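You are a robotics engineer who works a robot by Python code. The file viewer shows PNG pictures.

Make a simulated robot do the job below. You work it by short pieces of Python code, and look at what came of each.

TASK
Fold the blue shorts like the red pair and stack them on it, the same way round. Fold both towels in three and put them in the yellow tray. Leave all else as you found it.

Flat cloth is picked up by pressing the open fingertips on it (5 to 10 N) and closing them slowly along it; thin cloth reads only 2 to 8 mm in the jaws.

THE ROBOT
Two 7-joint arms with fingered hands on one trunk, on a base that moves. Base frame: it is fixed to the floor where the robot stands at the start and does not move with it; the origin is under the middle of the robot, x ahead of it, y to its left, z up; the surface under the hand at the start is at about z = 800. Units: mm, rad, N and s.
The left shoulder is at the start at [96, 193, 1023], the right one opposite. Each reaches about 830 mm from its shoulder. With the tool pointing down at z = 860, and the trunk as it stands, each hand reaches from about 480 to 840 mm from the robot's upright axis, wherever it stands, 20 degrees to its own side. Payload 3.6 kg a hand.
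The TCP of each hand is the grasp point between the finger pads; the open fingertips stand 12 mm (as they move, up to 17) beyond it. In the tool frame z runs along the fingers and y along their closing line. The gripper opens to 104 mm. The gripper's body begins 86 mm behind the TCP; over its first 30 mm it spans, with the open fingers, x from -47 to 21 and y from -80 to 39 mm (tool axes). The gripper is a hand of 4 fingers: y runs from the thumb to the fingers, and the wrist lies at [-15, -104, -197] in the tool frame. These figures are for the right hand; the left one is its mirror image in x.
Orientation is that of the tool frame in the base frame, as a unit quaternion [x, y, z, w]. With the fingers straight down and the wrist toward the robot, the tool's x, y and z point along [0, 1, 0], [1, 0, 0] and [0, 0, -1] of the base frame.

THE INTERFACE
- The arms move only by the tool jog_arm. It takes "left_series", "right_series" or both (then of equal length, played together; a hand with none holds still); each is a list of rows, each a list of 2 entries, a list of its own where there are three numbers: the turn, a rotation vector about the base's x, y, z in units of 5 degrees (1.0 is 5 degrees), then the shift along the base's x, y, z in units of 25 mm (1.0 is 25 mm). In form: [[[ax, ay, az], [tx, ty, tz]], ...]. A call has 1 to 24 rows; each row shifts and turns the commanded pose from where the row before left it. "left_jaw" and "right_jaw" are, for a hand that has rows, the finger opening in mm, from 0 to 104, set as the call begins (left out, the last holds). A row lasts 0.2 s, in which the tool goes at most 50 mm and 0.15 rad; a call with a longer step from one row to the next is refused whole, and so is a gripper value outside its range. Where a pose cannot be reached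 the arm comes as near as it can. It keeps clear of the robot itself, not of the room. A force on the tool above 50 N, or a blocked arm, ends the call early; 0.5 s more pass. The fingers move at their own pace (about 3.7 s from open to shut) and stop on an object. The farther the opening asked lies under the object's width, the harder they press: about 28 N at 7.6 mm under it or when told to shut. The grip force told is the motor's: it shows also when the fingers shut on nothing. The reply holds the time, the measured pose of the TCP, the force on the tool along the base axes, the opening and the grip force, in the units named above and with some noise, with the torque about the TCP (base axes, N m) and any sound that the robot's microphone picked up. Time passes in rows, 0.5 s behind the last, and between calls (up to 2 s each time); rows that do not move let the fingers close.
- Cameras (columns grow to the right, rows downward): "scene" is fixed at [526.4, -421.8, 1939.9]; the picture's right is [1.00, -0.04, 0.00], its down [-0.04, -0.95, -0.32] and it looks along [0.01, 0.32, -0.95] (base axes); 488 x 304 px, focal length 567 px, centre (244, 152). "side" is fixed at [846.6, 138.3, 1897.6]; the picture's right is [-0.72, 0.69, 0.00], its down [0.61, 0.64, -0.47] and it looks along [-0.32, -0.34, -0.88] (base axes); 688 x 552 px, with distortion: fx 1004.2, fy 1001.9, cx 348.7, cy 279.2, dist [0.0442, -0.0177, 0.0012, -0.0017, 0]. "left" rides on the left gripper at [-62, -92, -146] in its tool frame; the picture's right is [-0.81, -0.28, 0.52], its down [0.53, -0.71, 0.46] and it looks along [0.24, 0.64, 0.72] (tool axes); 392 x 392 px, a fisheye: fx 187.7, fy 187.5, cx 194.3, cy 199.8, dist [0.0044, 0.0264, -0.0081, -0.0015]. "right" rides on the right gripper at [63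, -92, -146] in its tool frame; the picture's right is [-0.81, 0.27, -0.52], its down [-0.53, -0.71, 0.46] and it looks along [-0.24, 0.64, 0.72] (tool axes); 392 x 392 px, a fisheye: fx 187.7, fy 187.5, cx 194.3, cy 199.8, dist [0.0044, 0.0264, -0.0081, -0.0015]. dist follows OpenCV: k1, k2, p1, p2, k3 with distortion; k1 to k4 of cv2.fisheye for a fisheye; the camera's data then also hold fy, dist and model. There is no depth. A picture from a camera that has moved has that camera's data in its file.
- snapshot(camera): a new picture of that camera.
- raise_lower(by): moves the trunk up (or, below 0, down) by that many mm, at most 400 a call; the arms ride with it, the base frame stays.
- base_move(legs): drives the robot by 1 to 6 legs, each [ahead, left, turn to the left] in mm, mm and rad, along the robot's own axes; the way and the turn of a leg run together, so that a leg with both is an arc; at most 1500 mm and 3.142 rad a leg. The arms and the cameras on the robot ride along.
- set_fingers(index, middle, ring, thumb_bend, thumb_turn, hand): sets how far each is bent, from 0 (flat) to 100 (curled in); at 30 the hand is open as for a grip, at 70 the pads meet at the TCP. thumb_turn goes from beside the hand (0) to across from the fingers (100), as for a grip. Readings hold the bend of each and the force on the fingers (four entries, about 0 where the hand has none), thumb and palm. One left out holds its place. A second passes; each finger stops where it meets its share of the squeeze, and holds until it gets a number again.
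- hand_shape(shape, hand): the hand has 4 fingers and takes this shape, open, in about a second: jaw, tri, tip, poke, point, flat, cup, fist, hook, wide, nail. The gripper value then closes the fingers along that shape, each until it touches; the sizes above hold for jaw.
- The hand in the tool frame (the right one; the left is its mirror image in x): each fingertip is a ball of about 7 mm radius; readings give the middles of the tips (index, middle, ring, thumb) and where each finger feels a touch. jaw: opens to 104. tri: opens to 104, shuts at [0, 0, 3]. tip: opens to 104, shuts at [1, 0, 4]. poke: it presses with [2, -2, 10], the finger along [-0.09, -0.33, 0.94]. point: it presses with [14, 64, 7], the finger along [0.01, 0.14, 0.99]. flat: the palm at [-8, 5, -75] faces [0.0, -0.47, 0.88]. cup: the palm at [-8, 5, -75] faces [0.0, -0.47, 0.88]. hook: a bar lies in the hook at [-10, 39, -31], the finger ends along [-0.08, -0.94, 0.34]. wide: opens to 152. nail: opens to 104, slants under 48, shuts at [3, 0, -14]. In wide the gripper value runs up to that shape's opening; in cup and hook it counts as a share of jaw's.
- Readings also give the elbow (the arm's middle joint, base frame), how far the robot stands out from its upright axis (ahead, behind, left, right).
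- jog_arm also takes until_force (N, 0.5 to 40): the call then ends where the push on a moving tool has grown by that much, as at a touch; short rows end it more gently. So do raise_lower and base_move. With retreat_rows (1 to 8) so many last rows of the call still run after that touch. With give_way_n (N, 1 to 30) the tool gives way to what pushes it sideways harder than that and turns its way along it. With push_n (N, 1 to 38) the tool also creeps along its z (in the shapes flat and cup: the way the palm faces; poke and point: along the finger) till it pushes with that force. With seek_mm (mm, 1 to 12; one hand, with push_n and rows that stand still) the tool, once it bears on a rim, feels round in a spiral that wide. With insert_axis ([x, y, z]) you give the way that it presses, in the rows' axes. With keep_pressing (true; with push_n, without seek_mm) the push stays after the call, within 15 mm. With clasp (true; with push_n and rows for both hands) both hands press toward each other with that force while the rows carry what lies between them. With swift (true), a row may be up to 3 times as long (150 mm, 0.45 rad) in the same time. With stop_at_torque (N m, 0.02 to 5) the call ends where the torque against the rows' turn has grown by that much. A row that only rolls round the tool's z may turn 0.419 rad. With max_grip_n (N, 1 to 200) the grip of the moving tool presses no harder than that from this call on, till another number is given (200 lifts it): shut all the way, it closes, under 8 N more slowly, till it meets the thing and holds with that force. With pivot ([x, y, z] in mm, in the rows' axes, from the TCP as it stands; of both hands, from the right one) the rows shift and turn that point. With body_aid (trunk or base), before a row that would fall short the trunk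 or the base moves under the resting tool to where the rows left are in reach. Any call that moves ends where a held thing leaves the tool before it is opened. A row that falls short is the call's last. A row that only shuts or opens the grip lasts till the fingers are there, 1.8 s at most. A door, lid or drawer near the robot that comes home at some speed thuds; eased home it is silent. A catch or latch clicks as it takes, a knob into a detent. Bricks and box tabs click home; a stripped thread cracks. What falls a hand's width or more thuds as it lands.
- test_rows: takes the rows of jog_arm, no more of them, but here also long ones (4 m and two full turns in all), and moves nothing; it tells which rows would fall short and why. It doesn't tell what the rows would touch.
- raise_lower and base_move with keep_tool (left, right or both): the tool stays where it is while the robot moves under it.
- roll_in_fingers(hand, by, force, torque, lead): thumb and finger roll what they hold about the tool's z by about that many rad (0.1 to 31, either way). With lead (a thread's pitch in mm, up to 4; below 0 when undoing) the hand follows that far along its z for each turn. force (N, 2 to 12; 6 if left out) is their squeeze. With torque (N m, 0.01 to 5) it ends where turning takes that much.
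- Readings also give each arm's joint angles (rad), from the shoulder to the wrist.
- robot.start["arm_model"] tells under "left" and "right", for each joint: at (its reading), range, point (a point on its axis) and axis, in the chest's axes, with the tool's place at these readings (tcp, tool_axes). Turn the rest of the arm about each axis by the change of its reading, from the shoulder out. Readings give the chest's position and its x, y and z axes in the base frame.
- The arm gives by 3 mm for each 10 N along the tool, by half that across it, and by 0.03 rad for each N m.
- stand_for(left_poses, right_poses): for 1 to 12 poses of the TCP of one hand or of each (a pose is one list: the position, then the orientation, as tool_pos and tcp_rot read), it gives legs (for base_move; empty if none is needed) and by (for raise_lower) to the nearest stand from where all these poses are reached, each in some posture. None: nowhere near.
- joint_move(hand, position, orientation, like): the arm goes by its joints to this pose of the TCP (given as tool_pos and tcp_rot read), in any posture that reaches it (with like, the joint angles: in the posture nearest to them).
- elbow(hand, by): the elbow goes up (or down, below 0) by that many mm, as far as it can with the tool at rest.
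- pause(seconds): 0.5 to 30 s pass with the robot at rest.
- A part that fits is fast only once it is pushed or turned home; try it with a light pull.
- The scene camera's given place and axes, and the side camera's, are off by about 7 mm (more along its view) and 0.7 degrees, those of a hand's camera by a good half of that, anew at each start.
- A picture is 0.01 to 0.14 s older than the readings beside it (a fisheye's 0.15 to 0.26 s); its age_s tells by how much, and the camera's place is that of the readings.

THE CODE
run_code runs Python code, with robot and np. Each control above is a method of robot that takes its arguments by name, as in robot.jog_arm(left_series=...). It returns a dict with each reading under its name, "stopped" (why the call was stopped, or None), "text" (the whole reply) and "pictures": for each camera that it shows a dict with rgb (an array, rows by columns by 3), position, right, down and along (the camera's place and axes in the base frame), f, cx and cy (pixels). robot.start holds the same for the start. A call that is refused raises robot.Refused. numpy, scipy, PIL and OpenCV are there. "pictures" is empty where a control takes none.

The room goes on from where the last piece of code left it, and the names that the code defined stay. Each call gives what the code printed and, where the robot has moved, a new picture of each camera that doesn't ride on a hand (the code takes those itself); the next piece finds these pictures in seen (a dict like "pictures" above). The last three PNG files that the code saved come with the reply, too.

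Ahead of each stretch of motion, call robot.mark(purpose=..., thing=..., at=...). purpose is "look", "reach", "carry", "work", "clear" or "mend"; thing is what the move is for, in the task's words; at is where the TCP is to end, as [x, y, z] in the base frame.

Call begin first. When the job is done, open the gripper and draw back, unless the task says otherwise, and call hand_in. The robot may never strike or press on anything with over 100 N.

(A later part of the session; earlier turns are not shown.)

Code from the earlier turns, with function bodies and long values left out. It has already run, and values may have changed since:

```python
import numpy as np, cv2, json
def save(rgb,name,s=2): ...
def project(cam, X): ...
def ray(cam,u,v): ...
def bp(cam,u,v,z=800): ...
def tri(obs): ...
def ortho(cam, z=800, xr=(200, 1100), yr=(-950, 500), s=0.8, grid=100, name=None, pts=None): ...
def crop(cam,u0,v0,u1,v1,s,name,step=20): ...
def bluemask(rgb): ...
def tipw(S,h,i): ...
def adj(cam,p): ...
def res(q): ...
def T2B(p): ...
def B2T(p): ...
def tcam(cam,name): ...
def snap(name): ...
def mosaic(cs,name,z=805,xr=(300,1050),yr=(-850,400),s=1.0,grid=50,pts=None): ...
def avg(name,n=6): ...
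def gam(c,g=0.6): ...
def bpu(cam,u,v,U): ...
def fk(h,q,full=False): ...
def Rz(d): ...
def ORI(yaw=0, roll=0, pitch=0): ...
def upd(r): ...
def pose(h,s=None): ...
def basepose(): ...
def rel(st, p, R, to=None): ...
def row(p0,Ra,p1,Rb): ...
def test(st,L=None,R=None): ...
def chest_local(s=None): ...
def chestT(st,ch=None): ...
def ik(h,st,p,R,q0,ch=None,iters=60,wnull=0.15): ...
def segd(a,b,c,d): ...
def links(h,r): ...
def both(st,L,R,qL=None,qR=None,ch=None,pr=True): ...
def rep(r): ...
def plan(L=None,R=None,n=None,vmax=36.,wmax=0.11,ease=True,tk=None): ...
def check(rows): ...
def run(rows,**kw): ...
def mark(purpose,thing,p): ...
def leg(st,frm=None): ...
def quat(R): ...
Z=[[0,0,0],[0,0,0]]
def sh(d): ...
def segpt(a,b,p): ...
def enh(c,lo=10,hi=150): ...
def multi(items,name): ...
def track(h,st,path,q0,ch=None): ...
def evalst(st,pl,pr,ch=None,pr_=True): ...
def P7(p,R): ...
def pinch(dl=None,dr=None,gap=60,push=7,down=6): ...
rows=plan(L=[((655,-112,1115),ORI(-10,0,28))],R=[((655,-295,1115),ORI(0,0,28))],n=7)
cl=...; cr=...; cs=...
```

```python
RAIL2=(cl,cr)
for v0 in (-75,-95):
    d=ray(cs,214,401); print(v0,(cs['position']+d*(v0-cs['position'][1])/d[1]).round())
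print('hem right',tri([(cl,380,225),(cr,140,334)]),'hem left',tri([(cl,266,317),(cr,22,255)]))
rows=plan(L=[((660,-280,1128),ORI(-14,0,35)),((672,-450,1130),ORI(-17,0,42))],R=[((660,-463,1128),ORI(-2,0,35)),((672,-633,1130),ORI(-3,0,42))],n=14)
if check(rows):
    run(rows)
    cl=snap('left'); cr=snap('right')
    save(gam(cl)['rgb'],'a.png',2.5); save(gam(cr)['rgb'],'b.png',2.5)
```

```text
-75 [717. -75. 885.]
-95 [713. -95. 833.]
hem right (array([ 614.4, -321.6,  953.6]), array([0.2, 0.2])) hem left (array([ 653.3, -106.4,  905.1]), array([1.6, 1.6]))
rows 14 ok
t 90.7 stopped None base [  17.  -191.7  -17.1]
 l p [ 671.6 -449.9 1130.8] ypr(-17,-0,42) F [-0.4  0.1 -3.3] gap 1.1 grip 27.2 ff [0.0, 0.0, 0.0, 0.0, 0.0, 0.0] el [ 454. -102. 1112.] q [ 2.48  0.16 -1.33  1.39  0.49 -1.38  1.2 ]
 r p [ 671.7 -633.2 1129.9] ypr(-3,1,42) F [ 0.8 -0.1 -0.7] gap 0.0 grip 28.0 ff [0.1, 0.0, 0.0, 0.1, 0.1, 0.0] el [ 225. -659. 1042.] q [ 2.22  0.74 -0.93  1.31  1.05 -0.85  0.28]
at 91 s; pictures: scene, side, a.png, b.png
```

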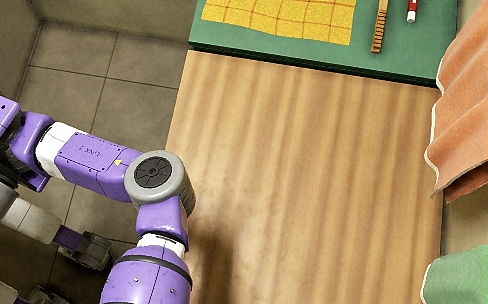

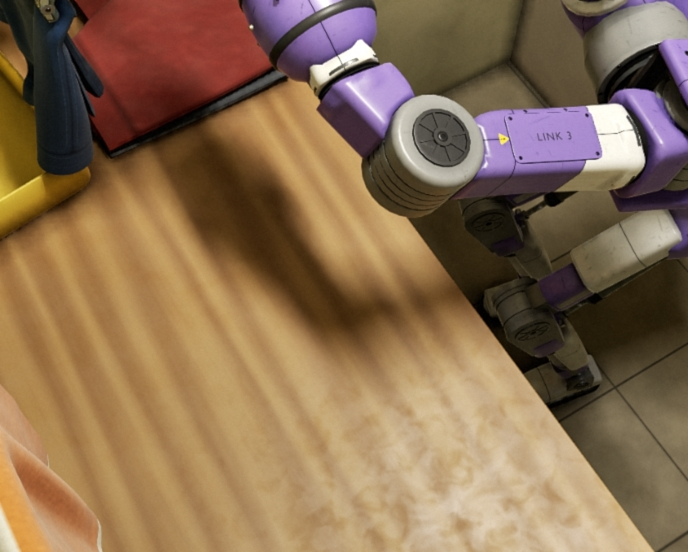

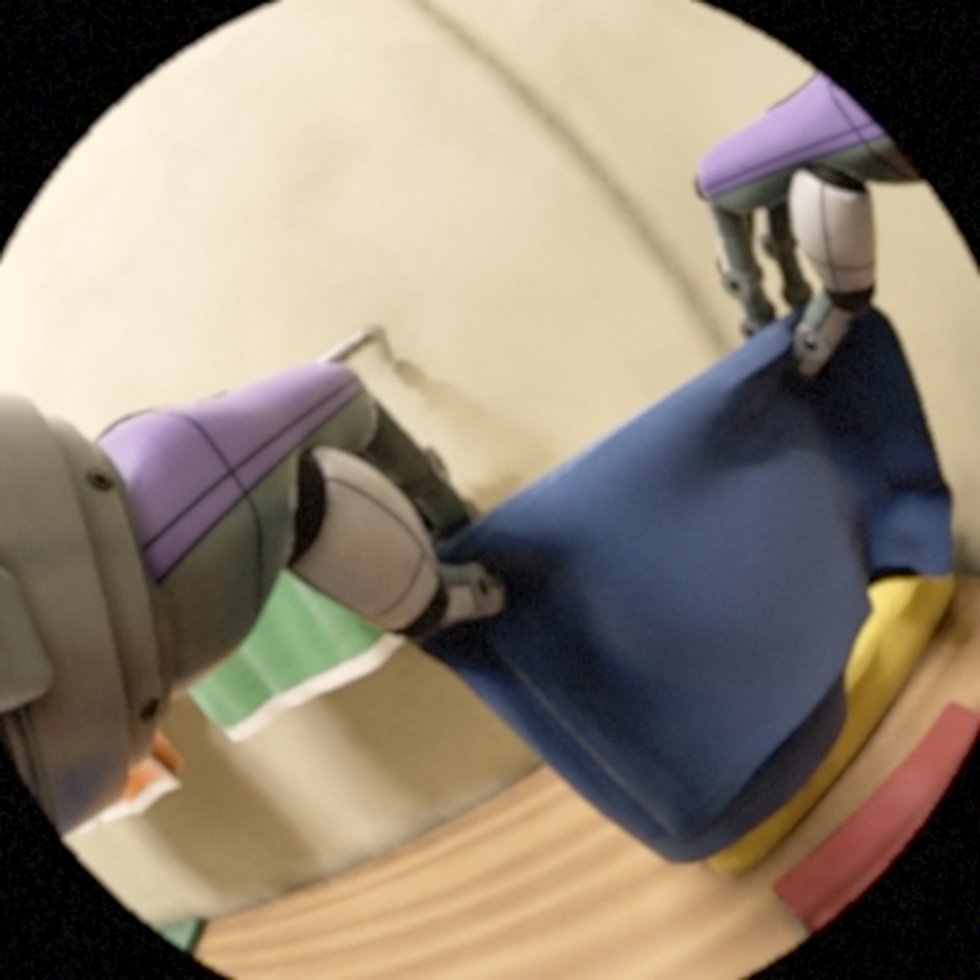

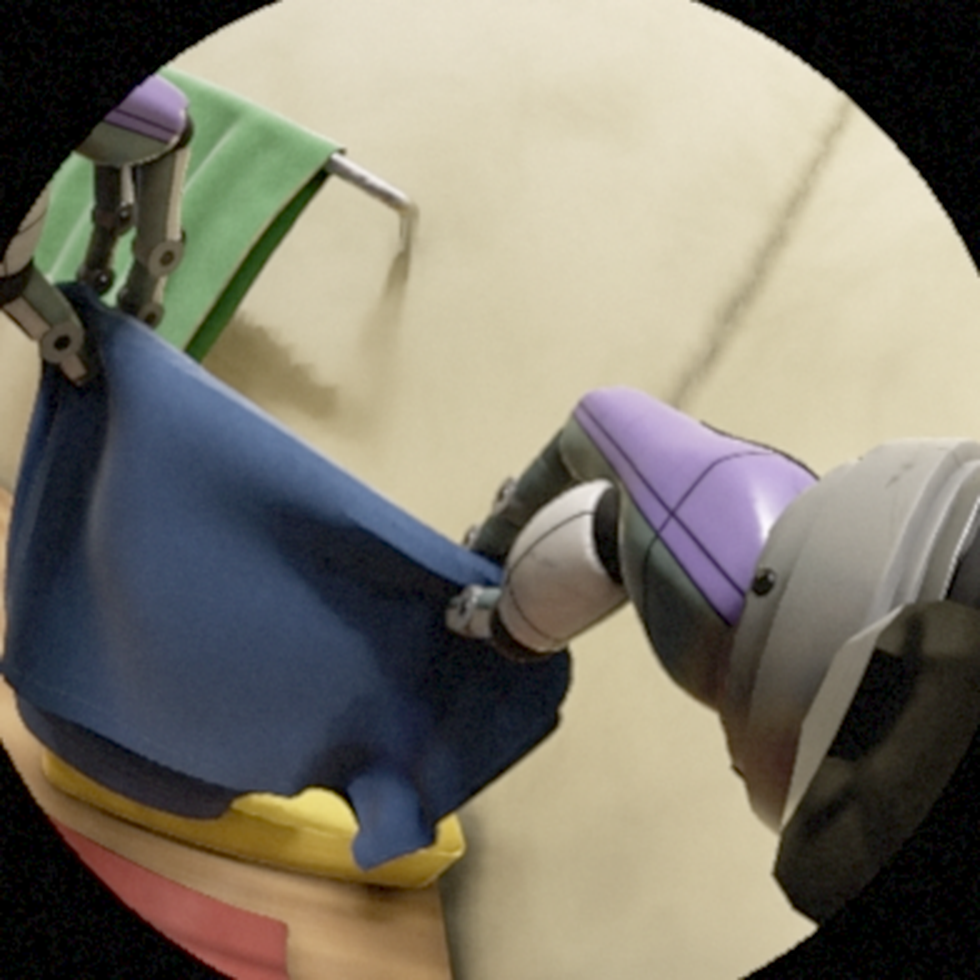

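```python
cs=avg('side',4); cl=avg('left',4); cr=avg('right',4)
multi([(enh(cs,0,170),(0,0,150,200),4,10),(enh(cl,0,170),(220,170,392,370),4,10)],'a.png')
crop(enh(cr,0,170),0,200,250,392,5,'b.png',10)
print('hem left',tri([(cl,269,335),(cr,8,274)]))
print('hem right corner',tri([(cl,379,229),(cr,145,347)]))
for v0 in (-410,-425,-440):
    d=ray(cs,62,174); print(v0,(cs['position']+d*(v0-cs['position'][1])/d[1]).round())
```

```text
hem left (array([ 688.3, -447.5,  918. ]), array([0.6, 0.6]))
hem right corner (array([ 646.3, -663.9,  966.9]), array([1.5, 1.5]))
-410 [ 739. -410.  903.]
-425 [ 738. -425.  883.]
-440 [ 737. -440.  862.]
at 93 s; pictures: _t.png, a.png, b.png
```

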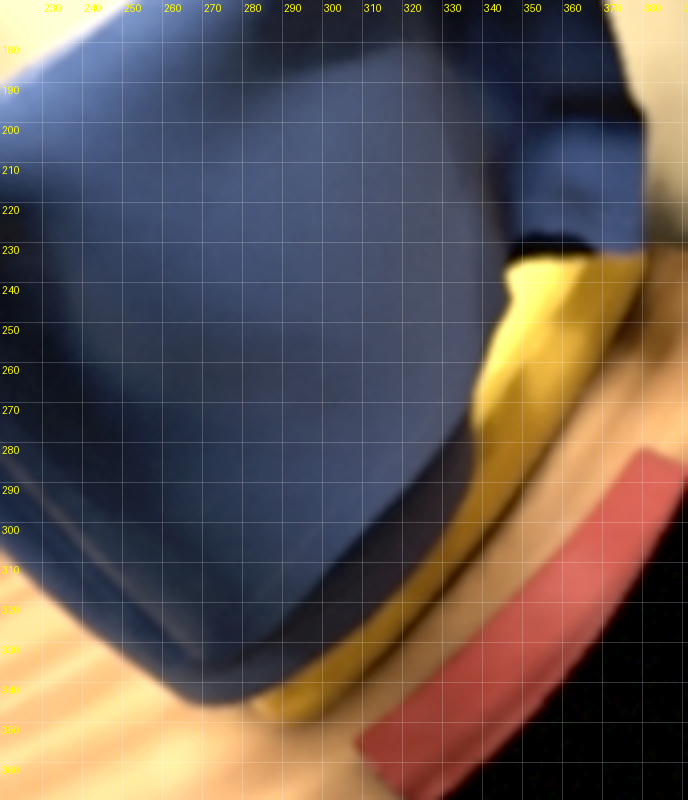

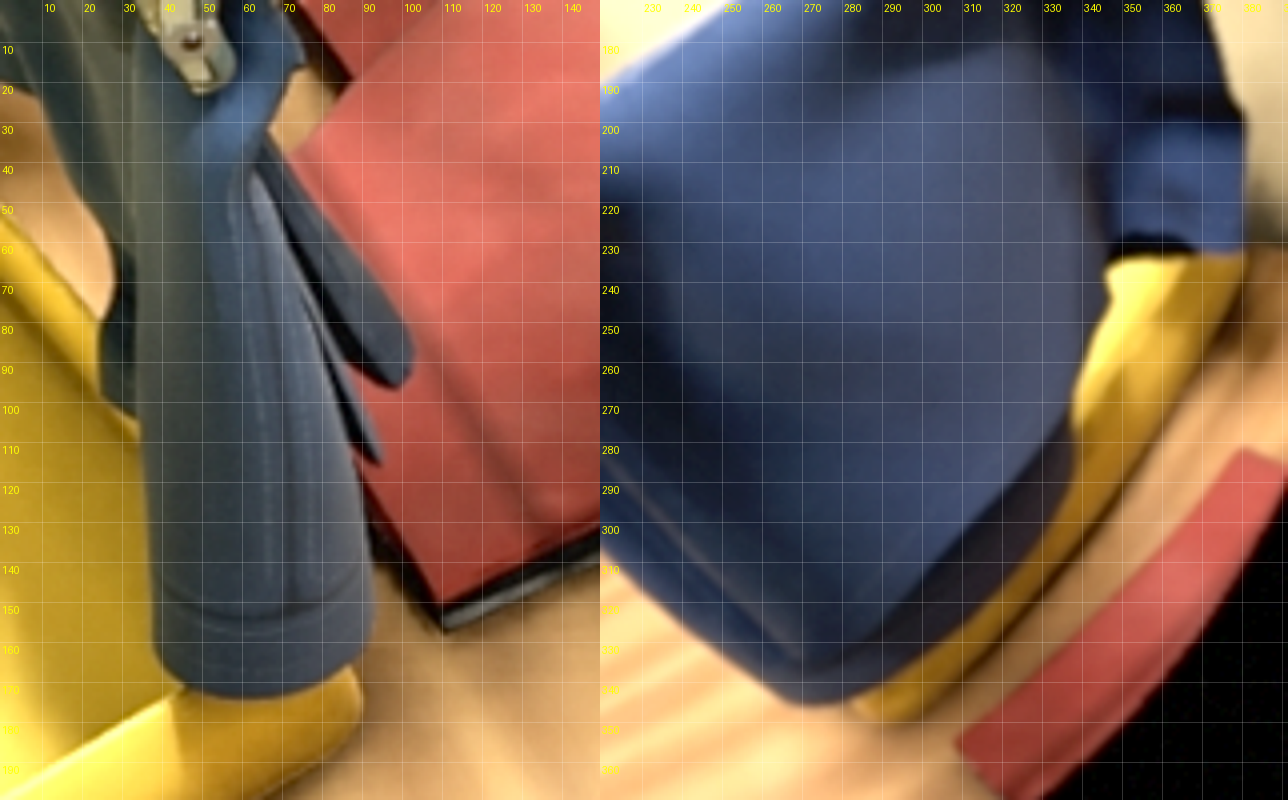

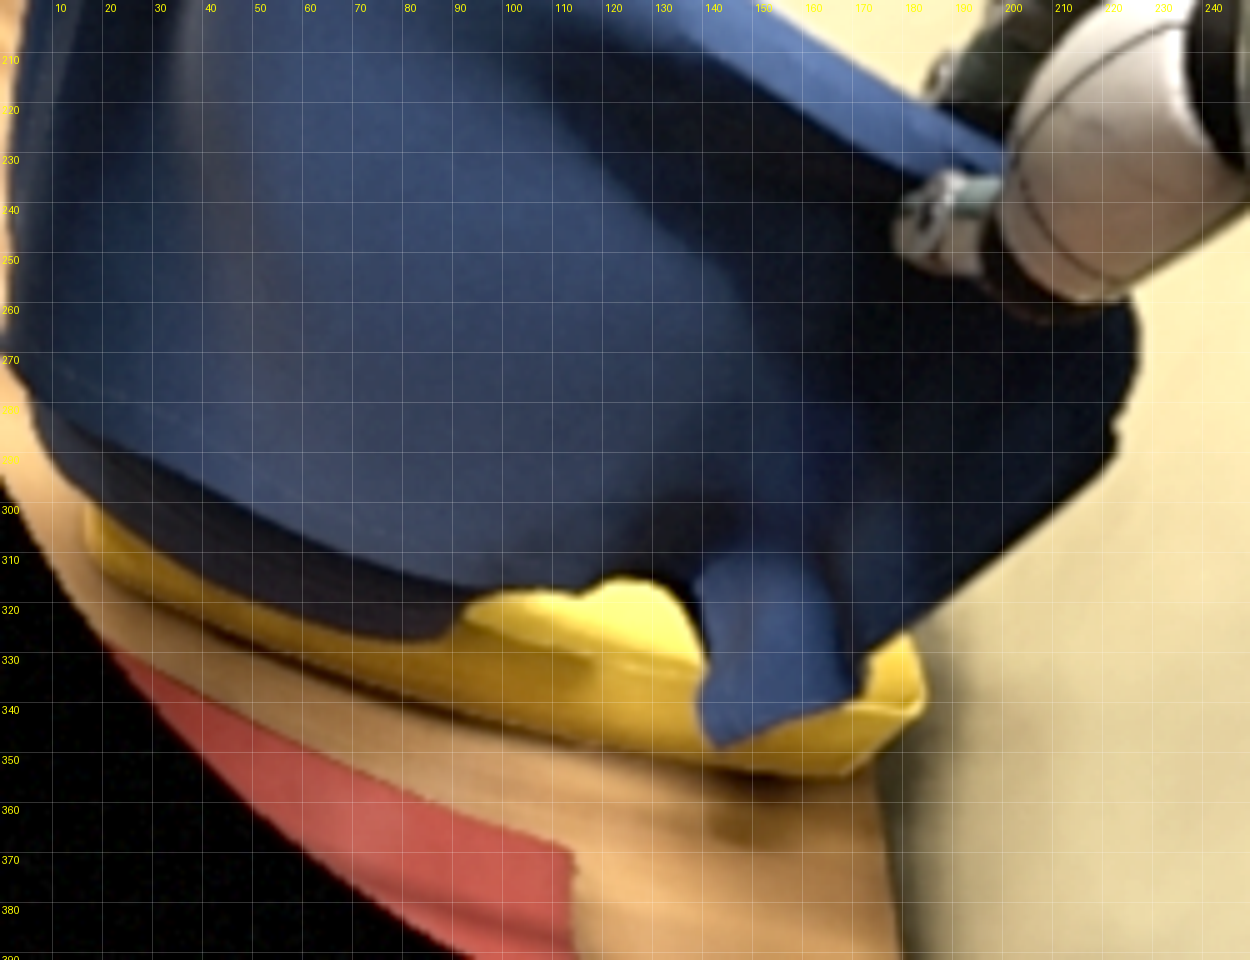

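```python
def pair(u,v,z,pitch,yl=-17,yr=-3,w=183,du=3):
    return ((u-du/2,v,z),ORI(yl,0,pitch)),((u+du/2,v-w,z),ORI(yr,0,pitch))
def pairs(ws):
    ps=[pair(*w) for w in ws]; return dict(L=[p[0] for p in ps],R=[p[1] for p in ps])
rows=plan(**pairs([(668,-514,1122,43),(652,-518,1075,42),(630,-519,1018,40)]),n=12)
if check(rows):
    run(rows)
    cs=avg('side',2); cl=avg('left',2); cr=avg('right',2)
    crop(enh(cs,0,190),0,0,300,240,3.5,'a.png',0)
    save(gam(cl)['rgb'],'b.png',2.5); save(gam(cr)['rgb'],'c.png',2.5)
```

```text
rows 12 ok
t 97.8 stopped None base [  17.  -191.7  -17.2]
 l p [ 627.9 -519.6 1017.5] ypr(-17,0,40) F [-0.4  0.2 -2.1] gap 1.1 grip 28.0 ff [0.0, 0.0, 0.1, 0.0, 0.1, 0.0] el [ 445. -156. 1078.] q [ 2.39 -0.01 -1.54  1.39  0.4  -1.43  1.47]
 r p [ 631.1 -702.4 1017.7] ypr(-3,-0,40) F [ 0.8 -0.7  0.1] gap 0.0 grip 28.3 ff [0.1, 0.1, 0.1, 0.0, 0.1, 0.0] el [ 158. -692.  986.] q [ 1.92  0.97 -0.86  1.44  1.14 -0.67  0.16]
at 98 s; pictures: scene, side, a.png, b.png, c.png
```

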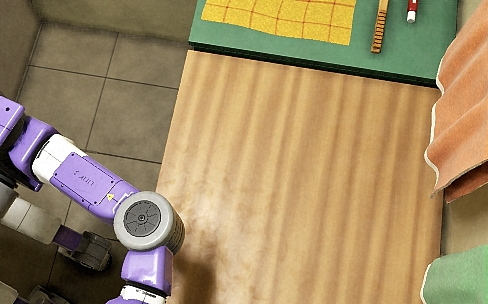

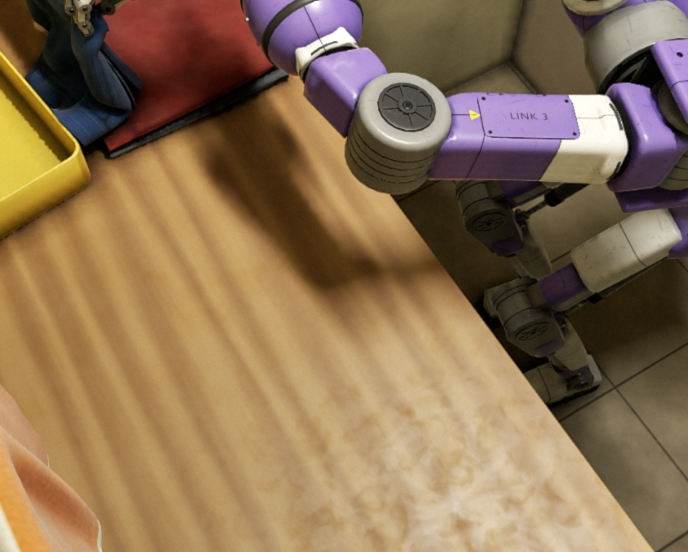

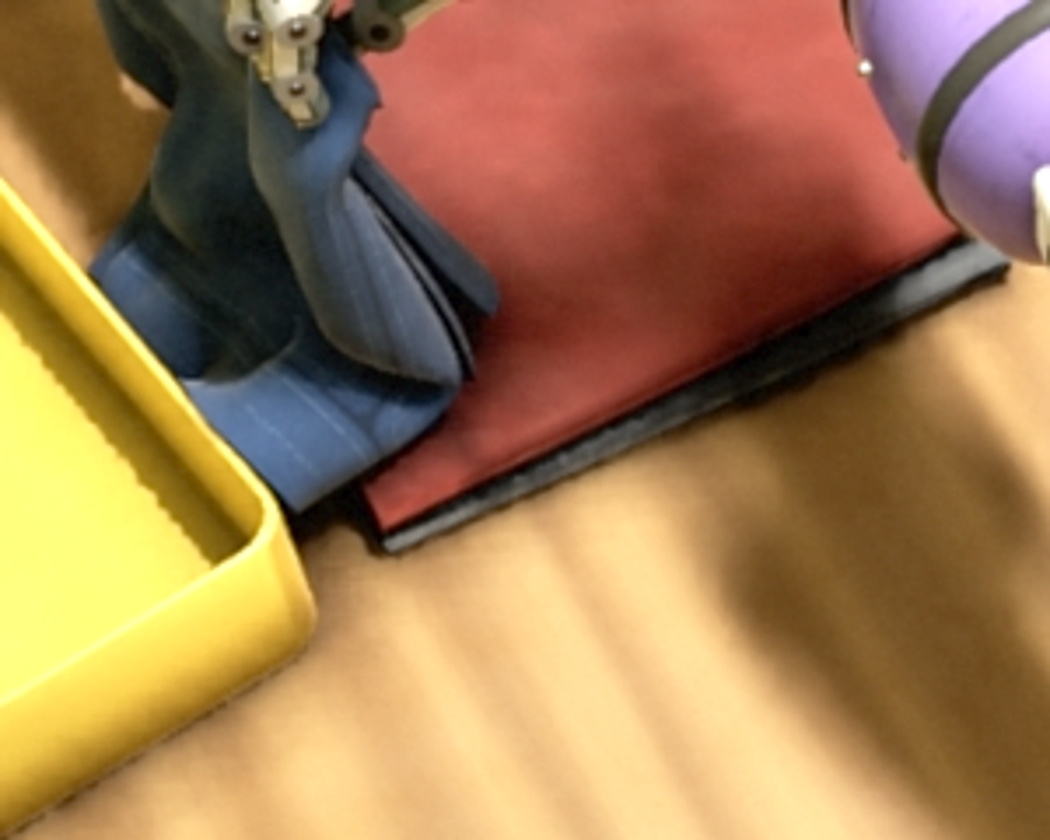

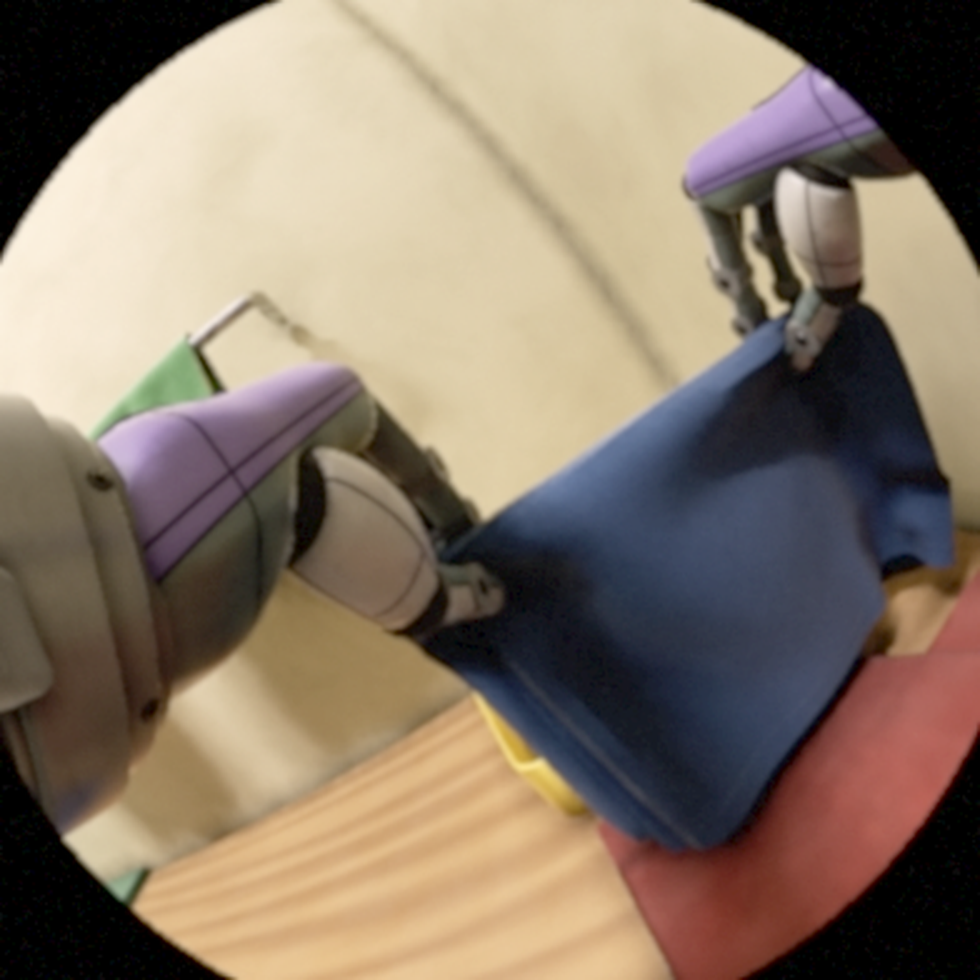

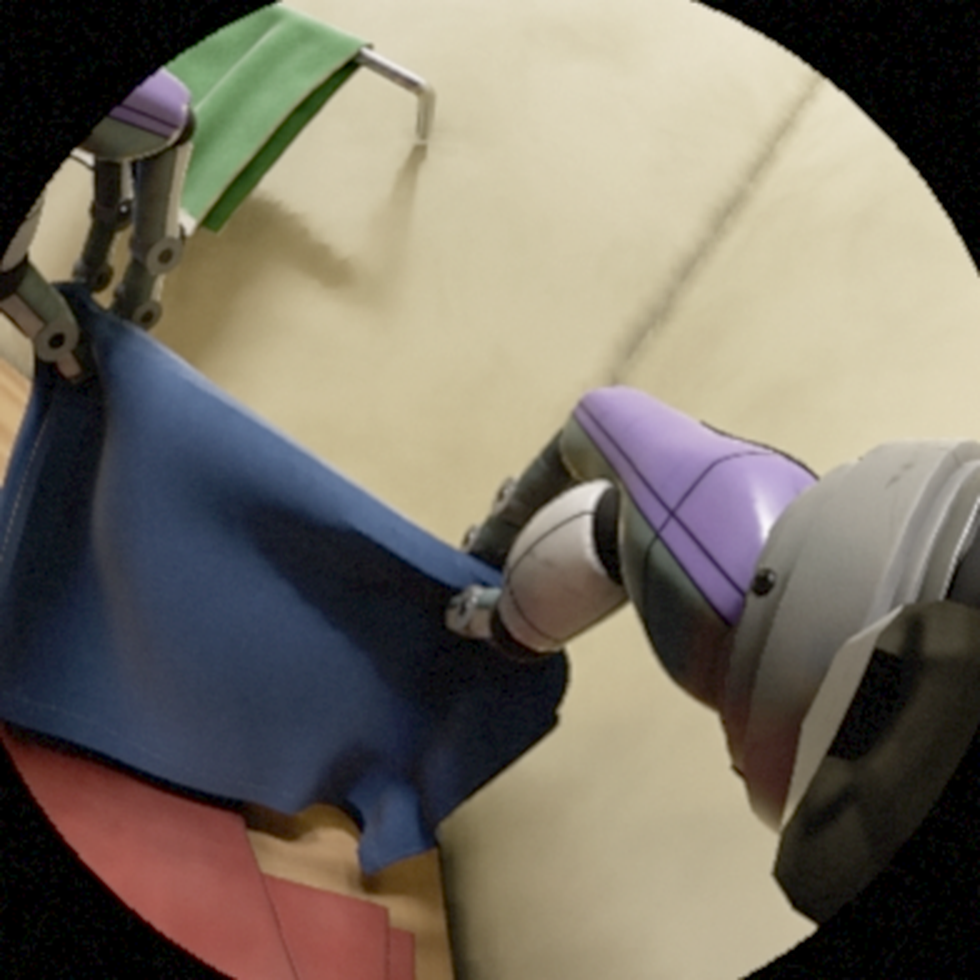

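```python
cs=avg('side',6); cl=avg('left',6); cr=avg('right',6)
multi([(enh(cs,0,130),(60,20,170,160),6,10),(enh(cl,0,130),(220,240,350,370),6,10)],'a.png')
multi([(enh(cr,0,130),(100,270,200,370),7,10),(enh(cl,0,130),(320,160,392,270),7,10)],'b.png')
print('hem right corner',tri([(cl,380,226),(cr,146,349)]))
print('outer leg left',tri([(cs,141,89),(cl,283,338)]))
print('inner leg left',tri([(cs,135,108),(cl,272,340)]))
print('waist left',bp(cs,85,146,820).round())
```

```text
hem right corner (array([ 601.5, -740.3,  848.5]), array([1.7, 1.7]))
outer leg left (array([ 593.9, -527.4,  839.9]), array([1.4, 1.4]))
inner leg left (array([ 611.4, -514. ,  825.9]), array([0.9, 0.9]))
waist left [ 691. -496.  820.]
at 98 s; pictures: a.png, _t.png, b.png
```

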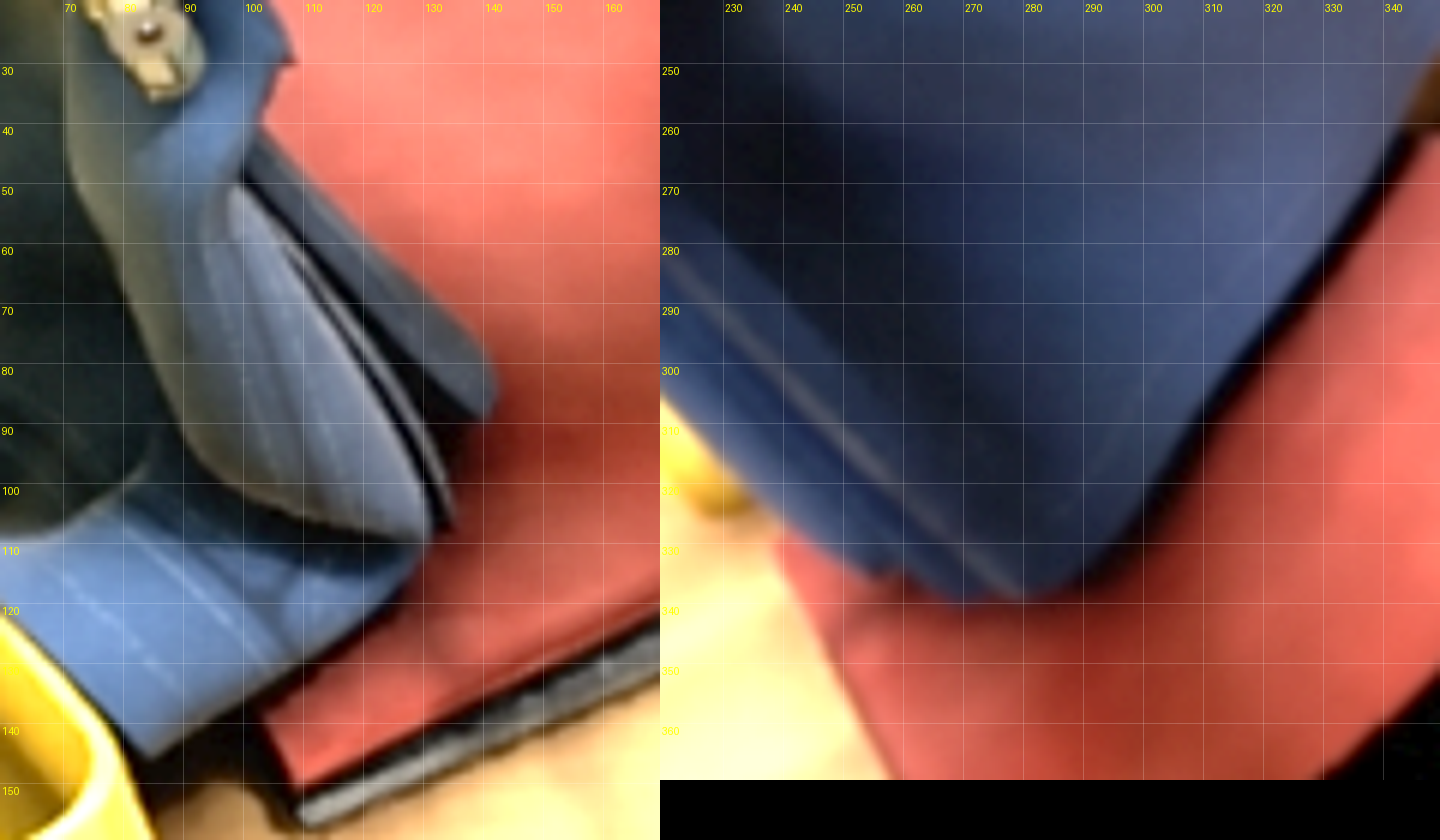

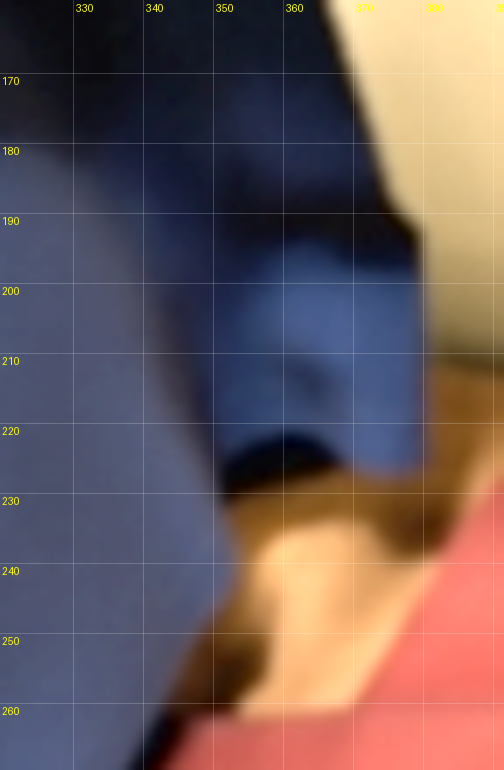

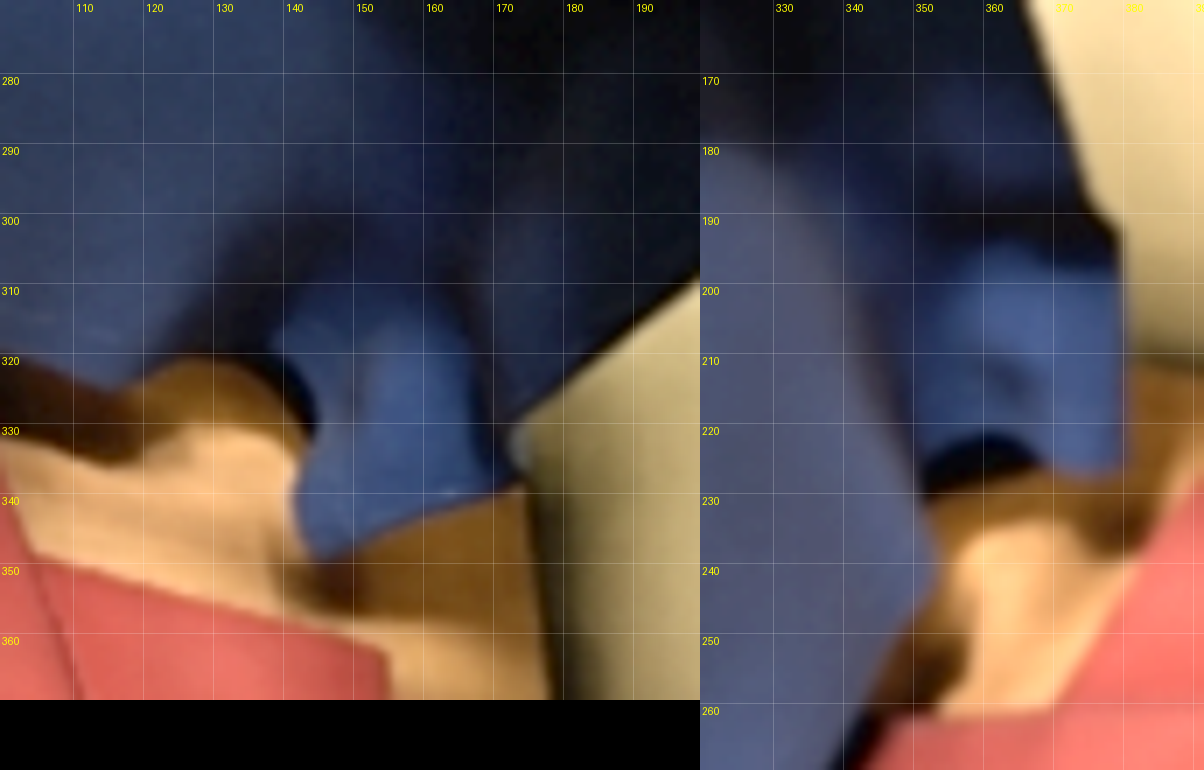

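```python
rows=plan(**pairs([(598,-517,1010,39),(562,-518,974,36),(515,-520,922,31)]),n=11)
if check(rows):
    run(rows)
    cs=avg('side',2); cl=avg('left',2); cr=avg('right',2)
    crop(enh(cs,0,190),0,0,300,240,3.5,'a.png',0)
    save(gam(cl)['rgb'],'b.png',2.5); save(gam(cr)['rgb'],'c.png',2.5)
```

```text
rows 11 ok
t 100.9 stopped None base [  17.  -191.7  -17.2]
 l p [ 513.5 -520.   921.9] ypr(-17,-0,31) F [-0.   0.6 -1.2] gap 1.1 grip 28.0 ff [0.0, 0.0, 0.0, 0.0, 0.1, 0.0] el [ 439. -180. 1040.] q [ 2.27 -0.09 -1.58  1.65  0.44 -1.73  1.65]
 r p [ 516.9 -702.8  922.1] ypr(-3,-0,31) F [ 1.  -0.8  0.1] gap 0.0 grip 27.9 ff [0.1, 0.0, 0.0, 0.0, 0.0, 0.1] el [  40. -713.  993.] q [ 1.68  1.36 -0.91  1.82  1.22 -0.58  0.3 ]
at 101 s; pictures: scene, side, a.png, b.png, c.png
```

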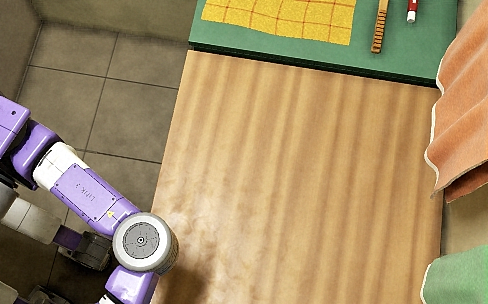

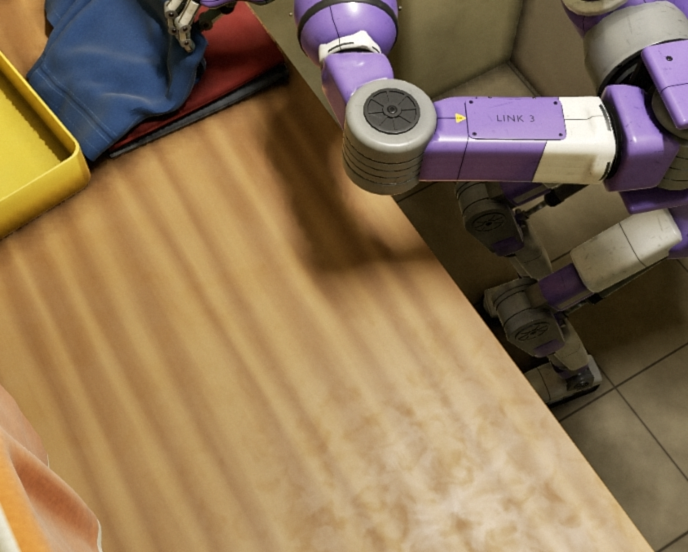

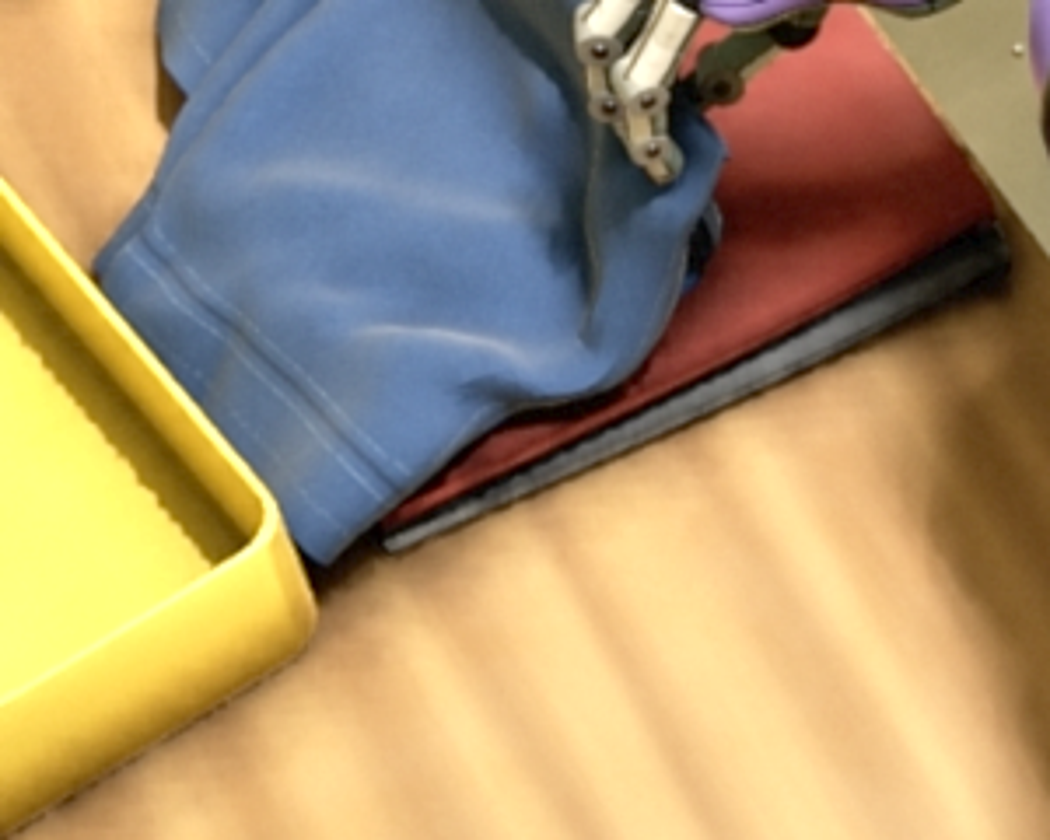

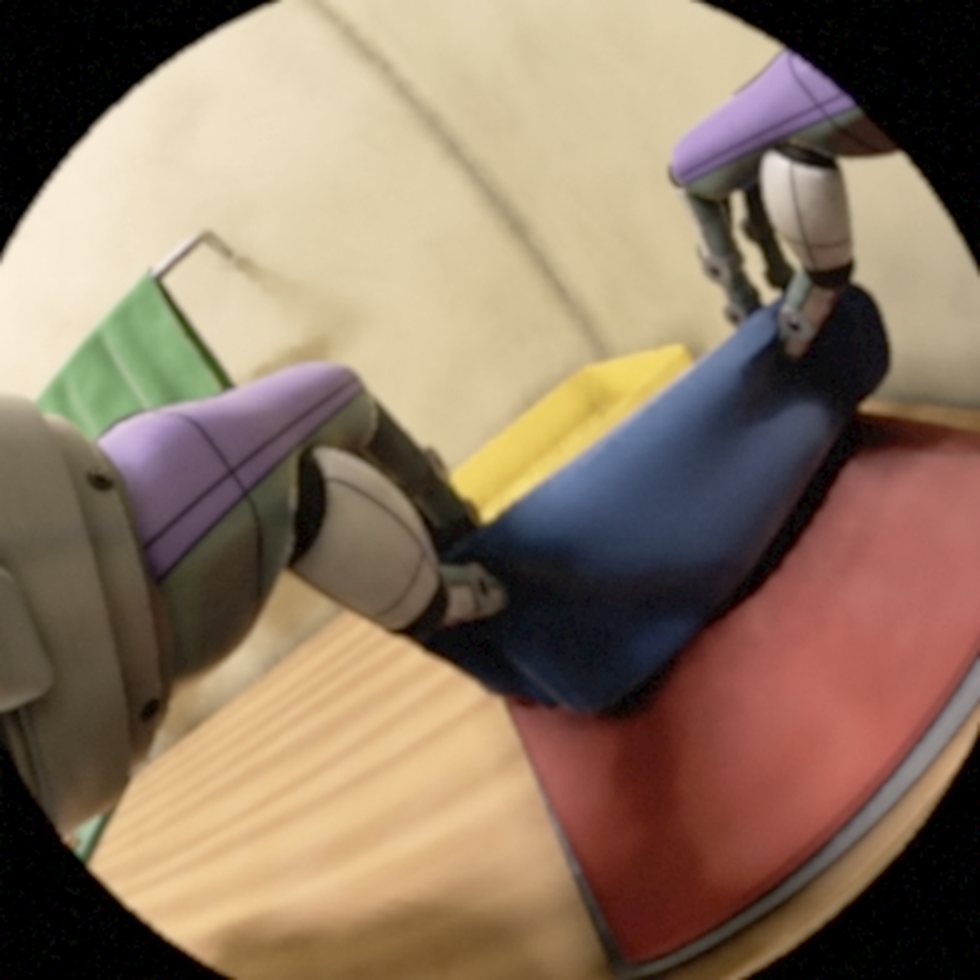

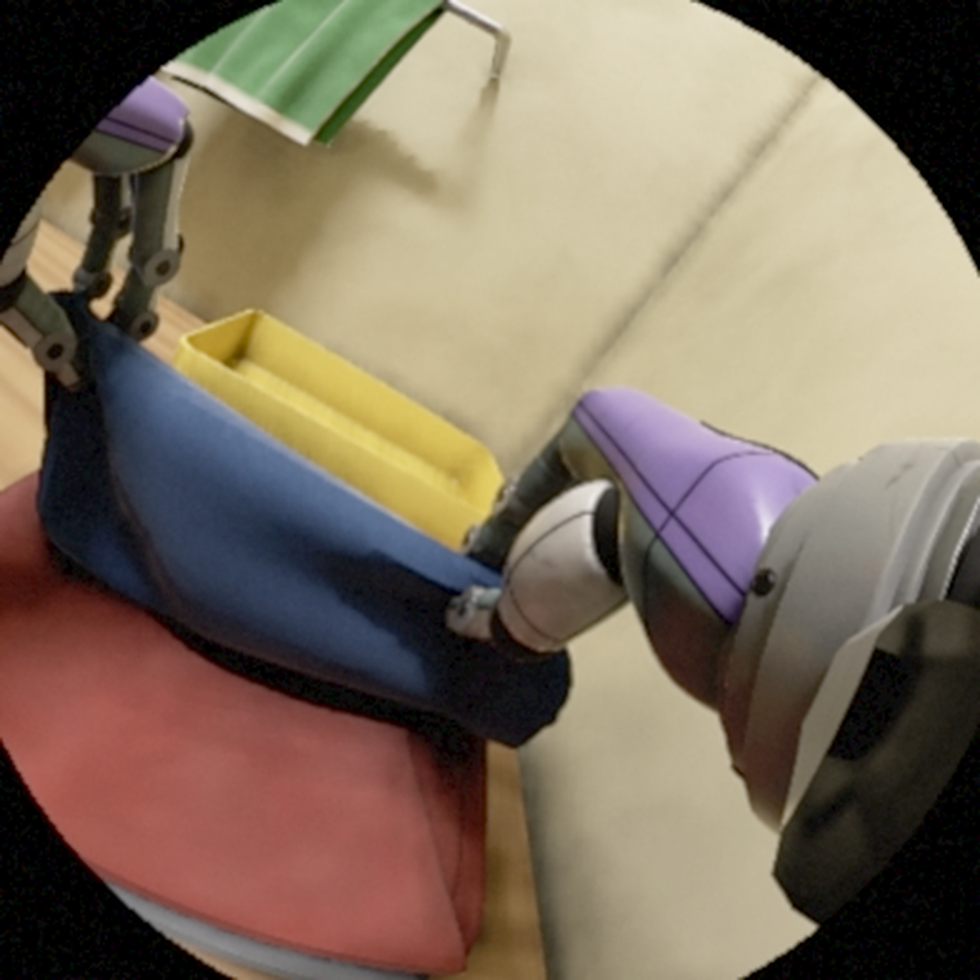

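```python
TRAY1=cr
mosaic([gam(cs)],'a.png',z=830,xr=(380,760),yr=(-800,-420),s=2)
rows=plan(**pairs([(472,-522,886,28),(432,-523,856,26)]),n=8)
if check(rows):
    run(rows)
    cs=avg('side',2); cl=avg('left',2); cr=avg('right',2)
    mosaic([gam(cs)],'a.png',z=832,xr=(380,760),yr=(-800,-420),s=2.4)
    save(gam(cl)['rgb'],'b.png',2.5); save(gam(cr)['rgb'],'c.png',2.5)
```

```text
rows 8 ok
t 102.9 stopped None base [  17.  -191.7  -17.1]
 l p [ 431.1 -522.3  856.5] ypr(-17,-0,26) F [ 1.5  0.2 -0.3] gap 1.1 grip 27.9 ff [0.1, 0.0, 0.1, 0.0, 0.1, 0.1] el [ 419. -212. 1000.] q [ 2.15 -0.21 -1.63  1.73  0.44 -1.89  1.78]
 r p [ 434.2 -705.8  856.6] ypr(-3,0,26) F [2.1 0.2 1.3] gap 0.0 grip 28.3 ff [0.0, 0.0, 0.1, 0.0, 0.0, 0.0] el [ -34. -704. 1031.] q [ 1.5   1.64 -1.    2.    1.19 -0.34  0.4 ]
at 103 s; pictures: scene, side, a.png, b.png, c.png
```

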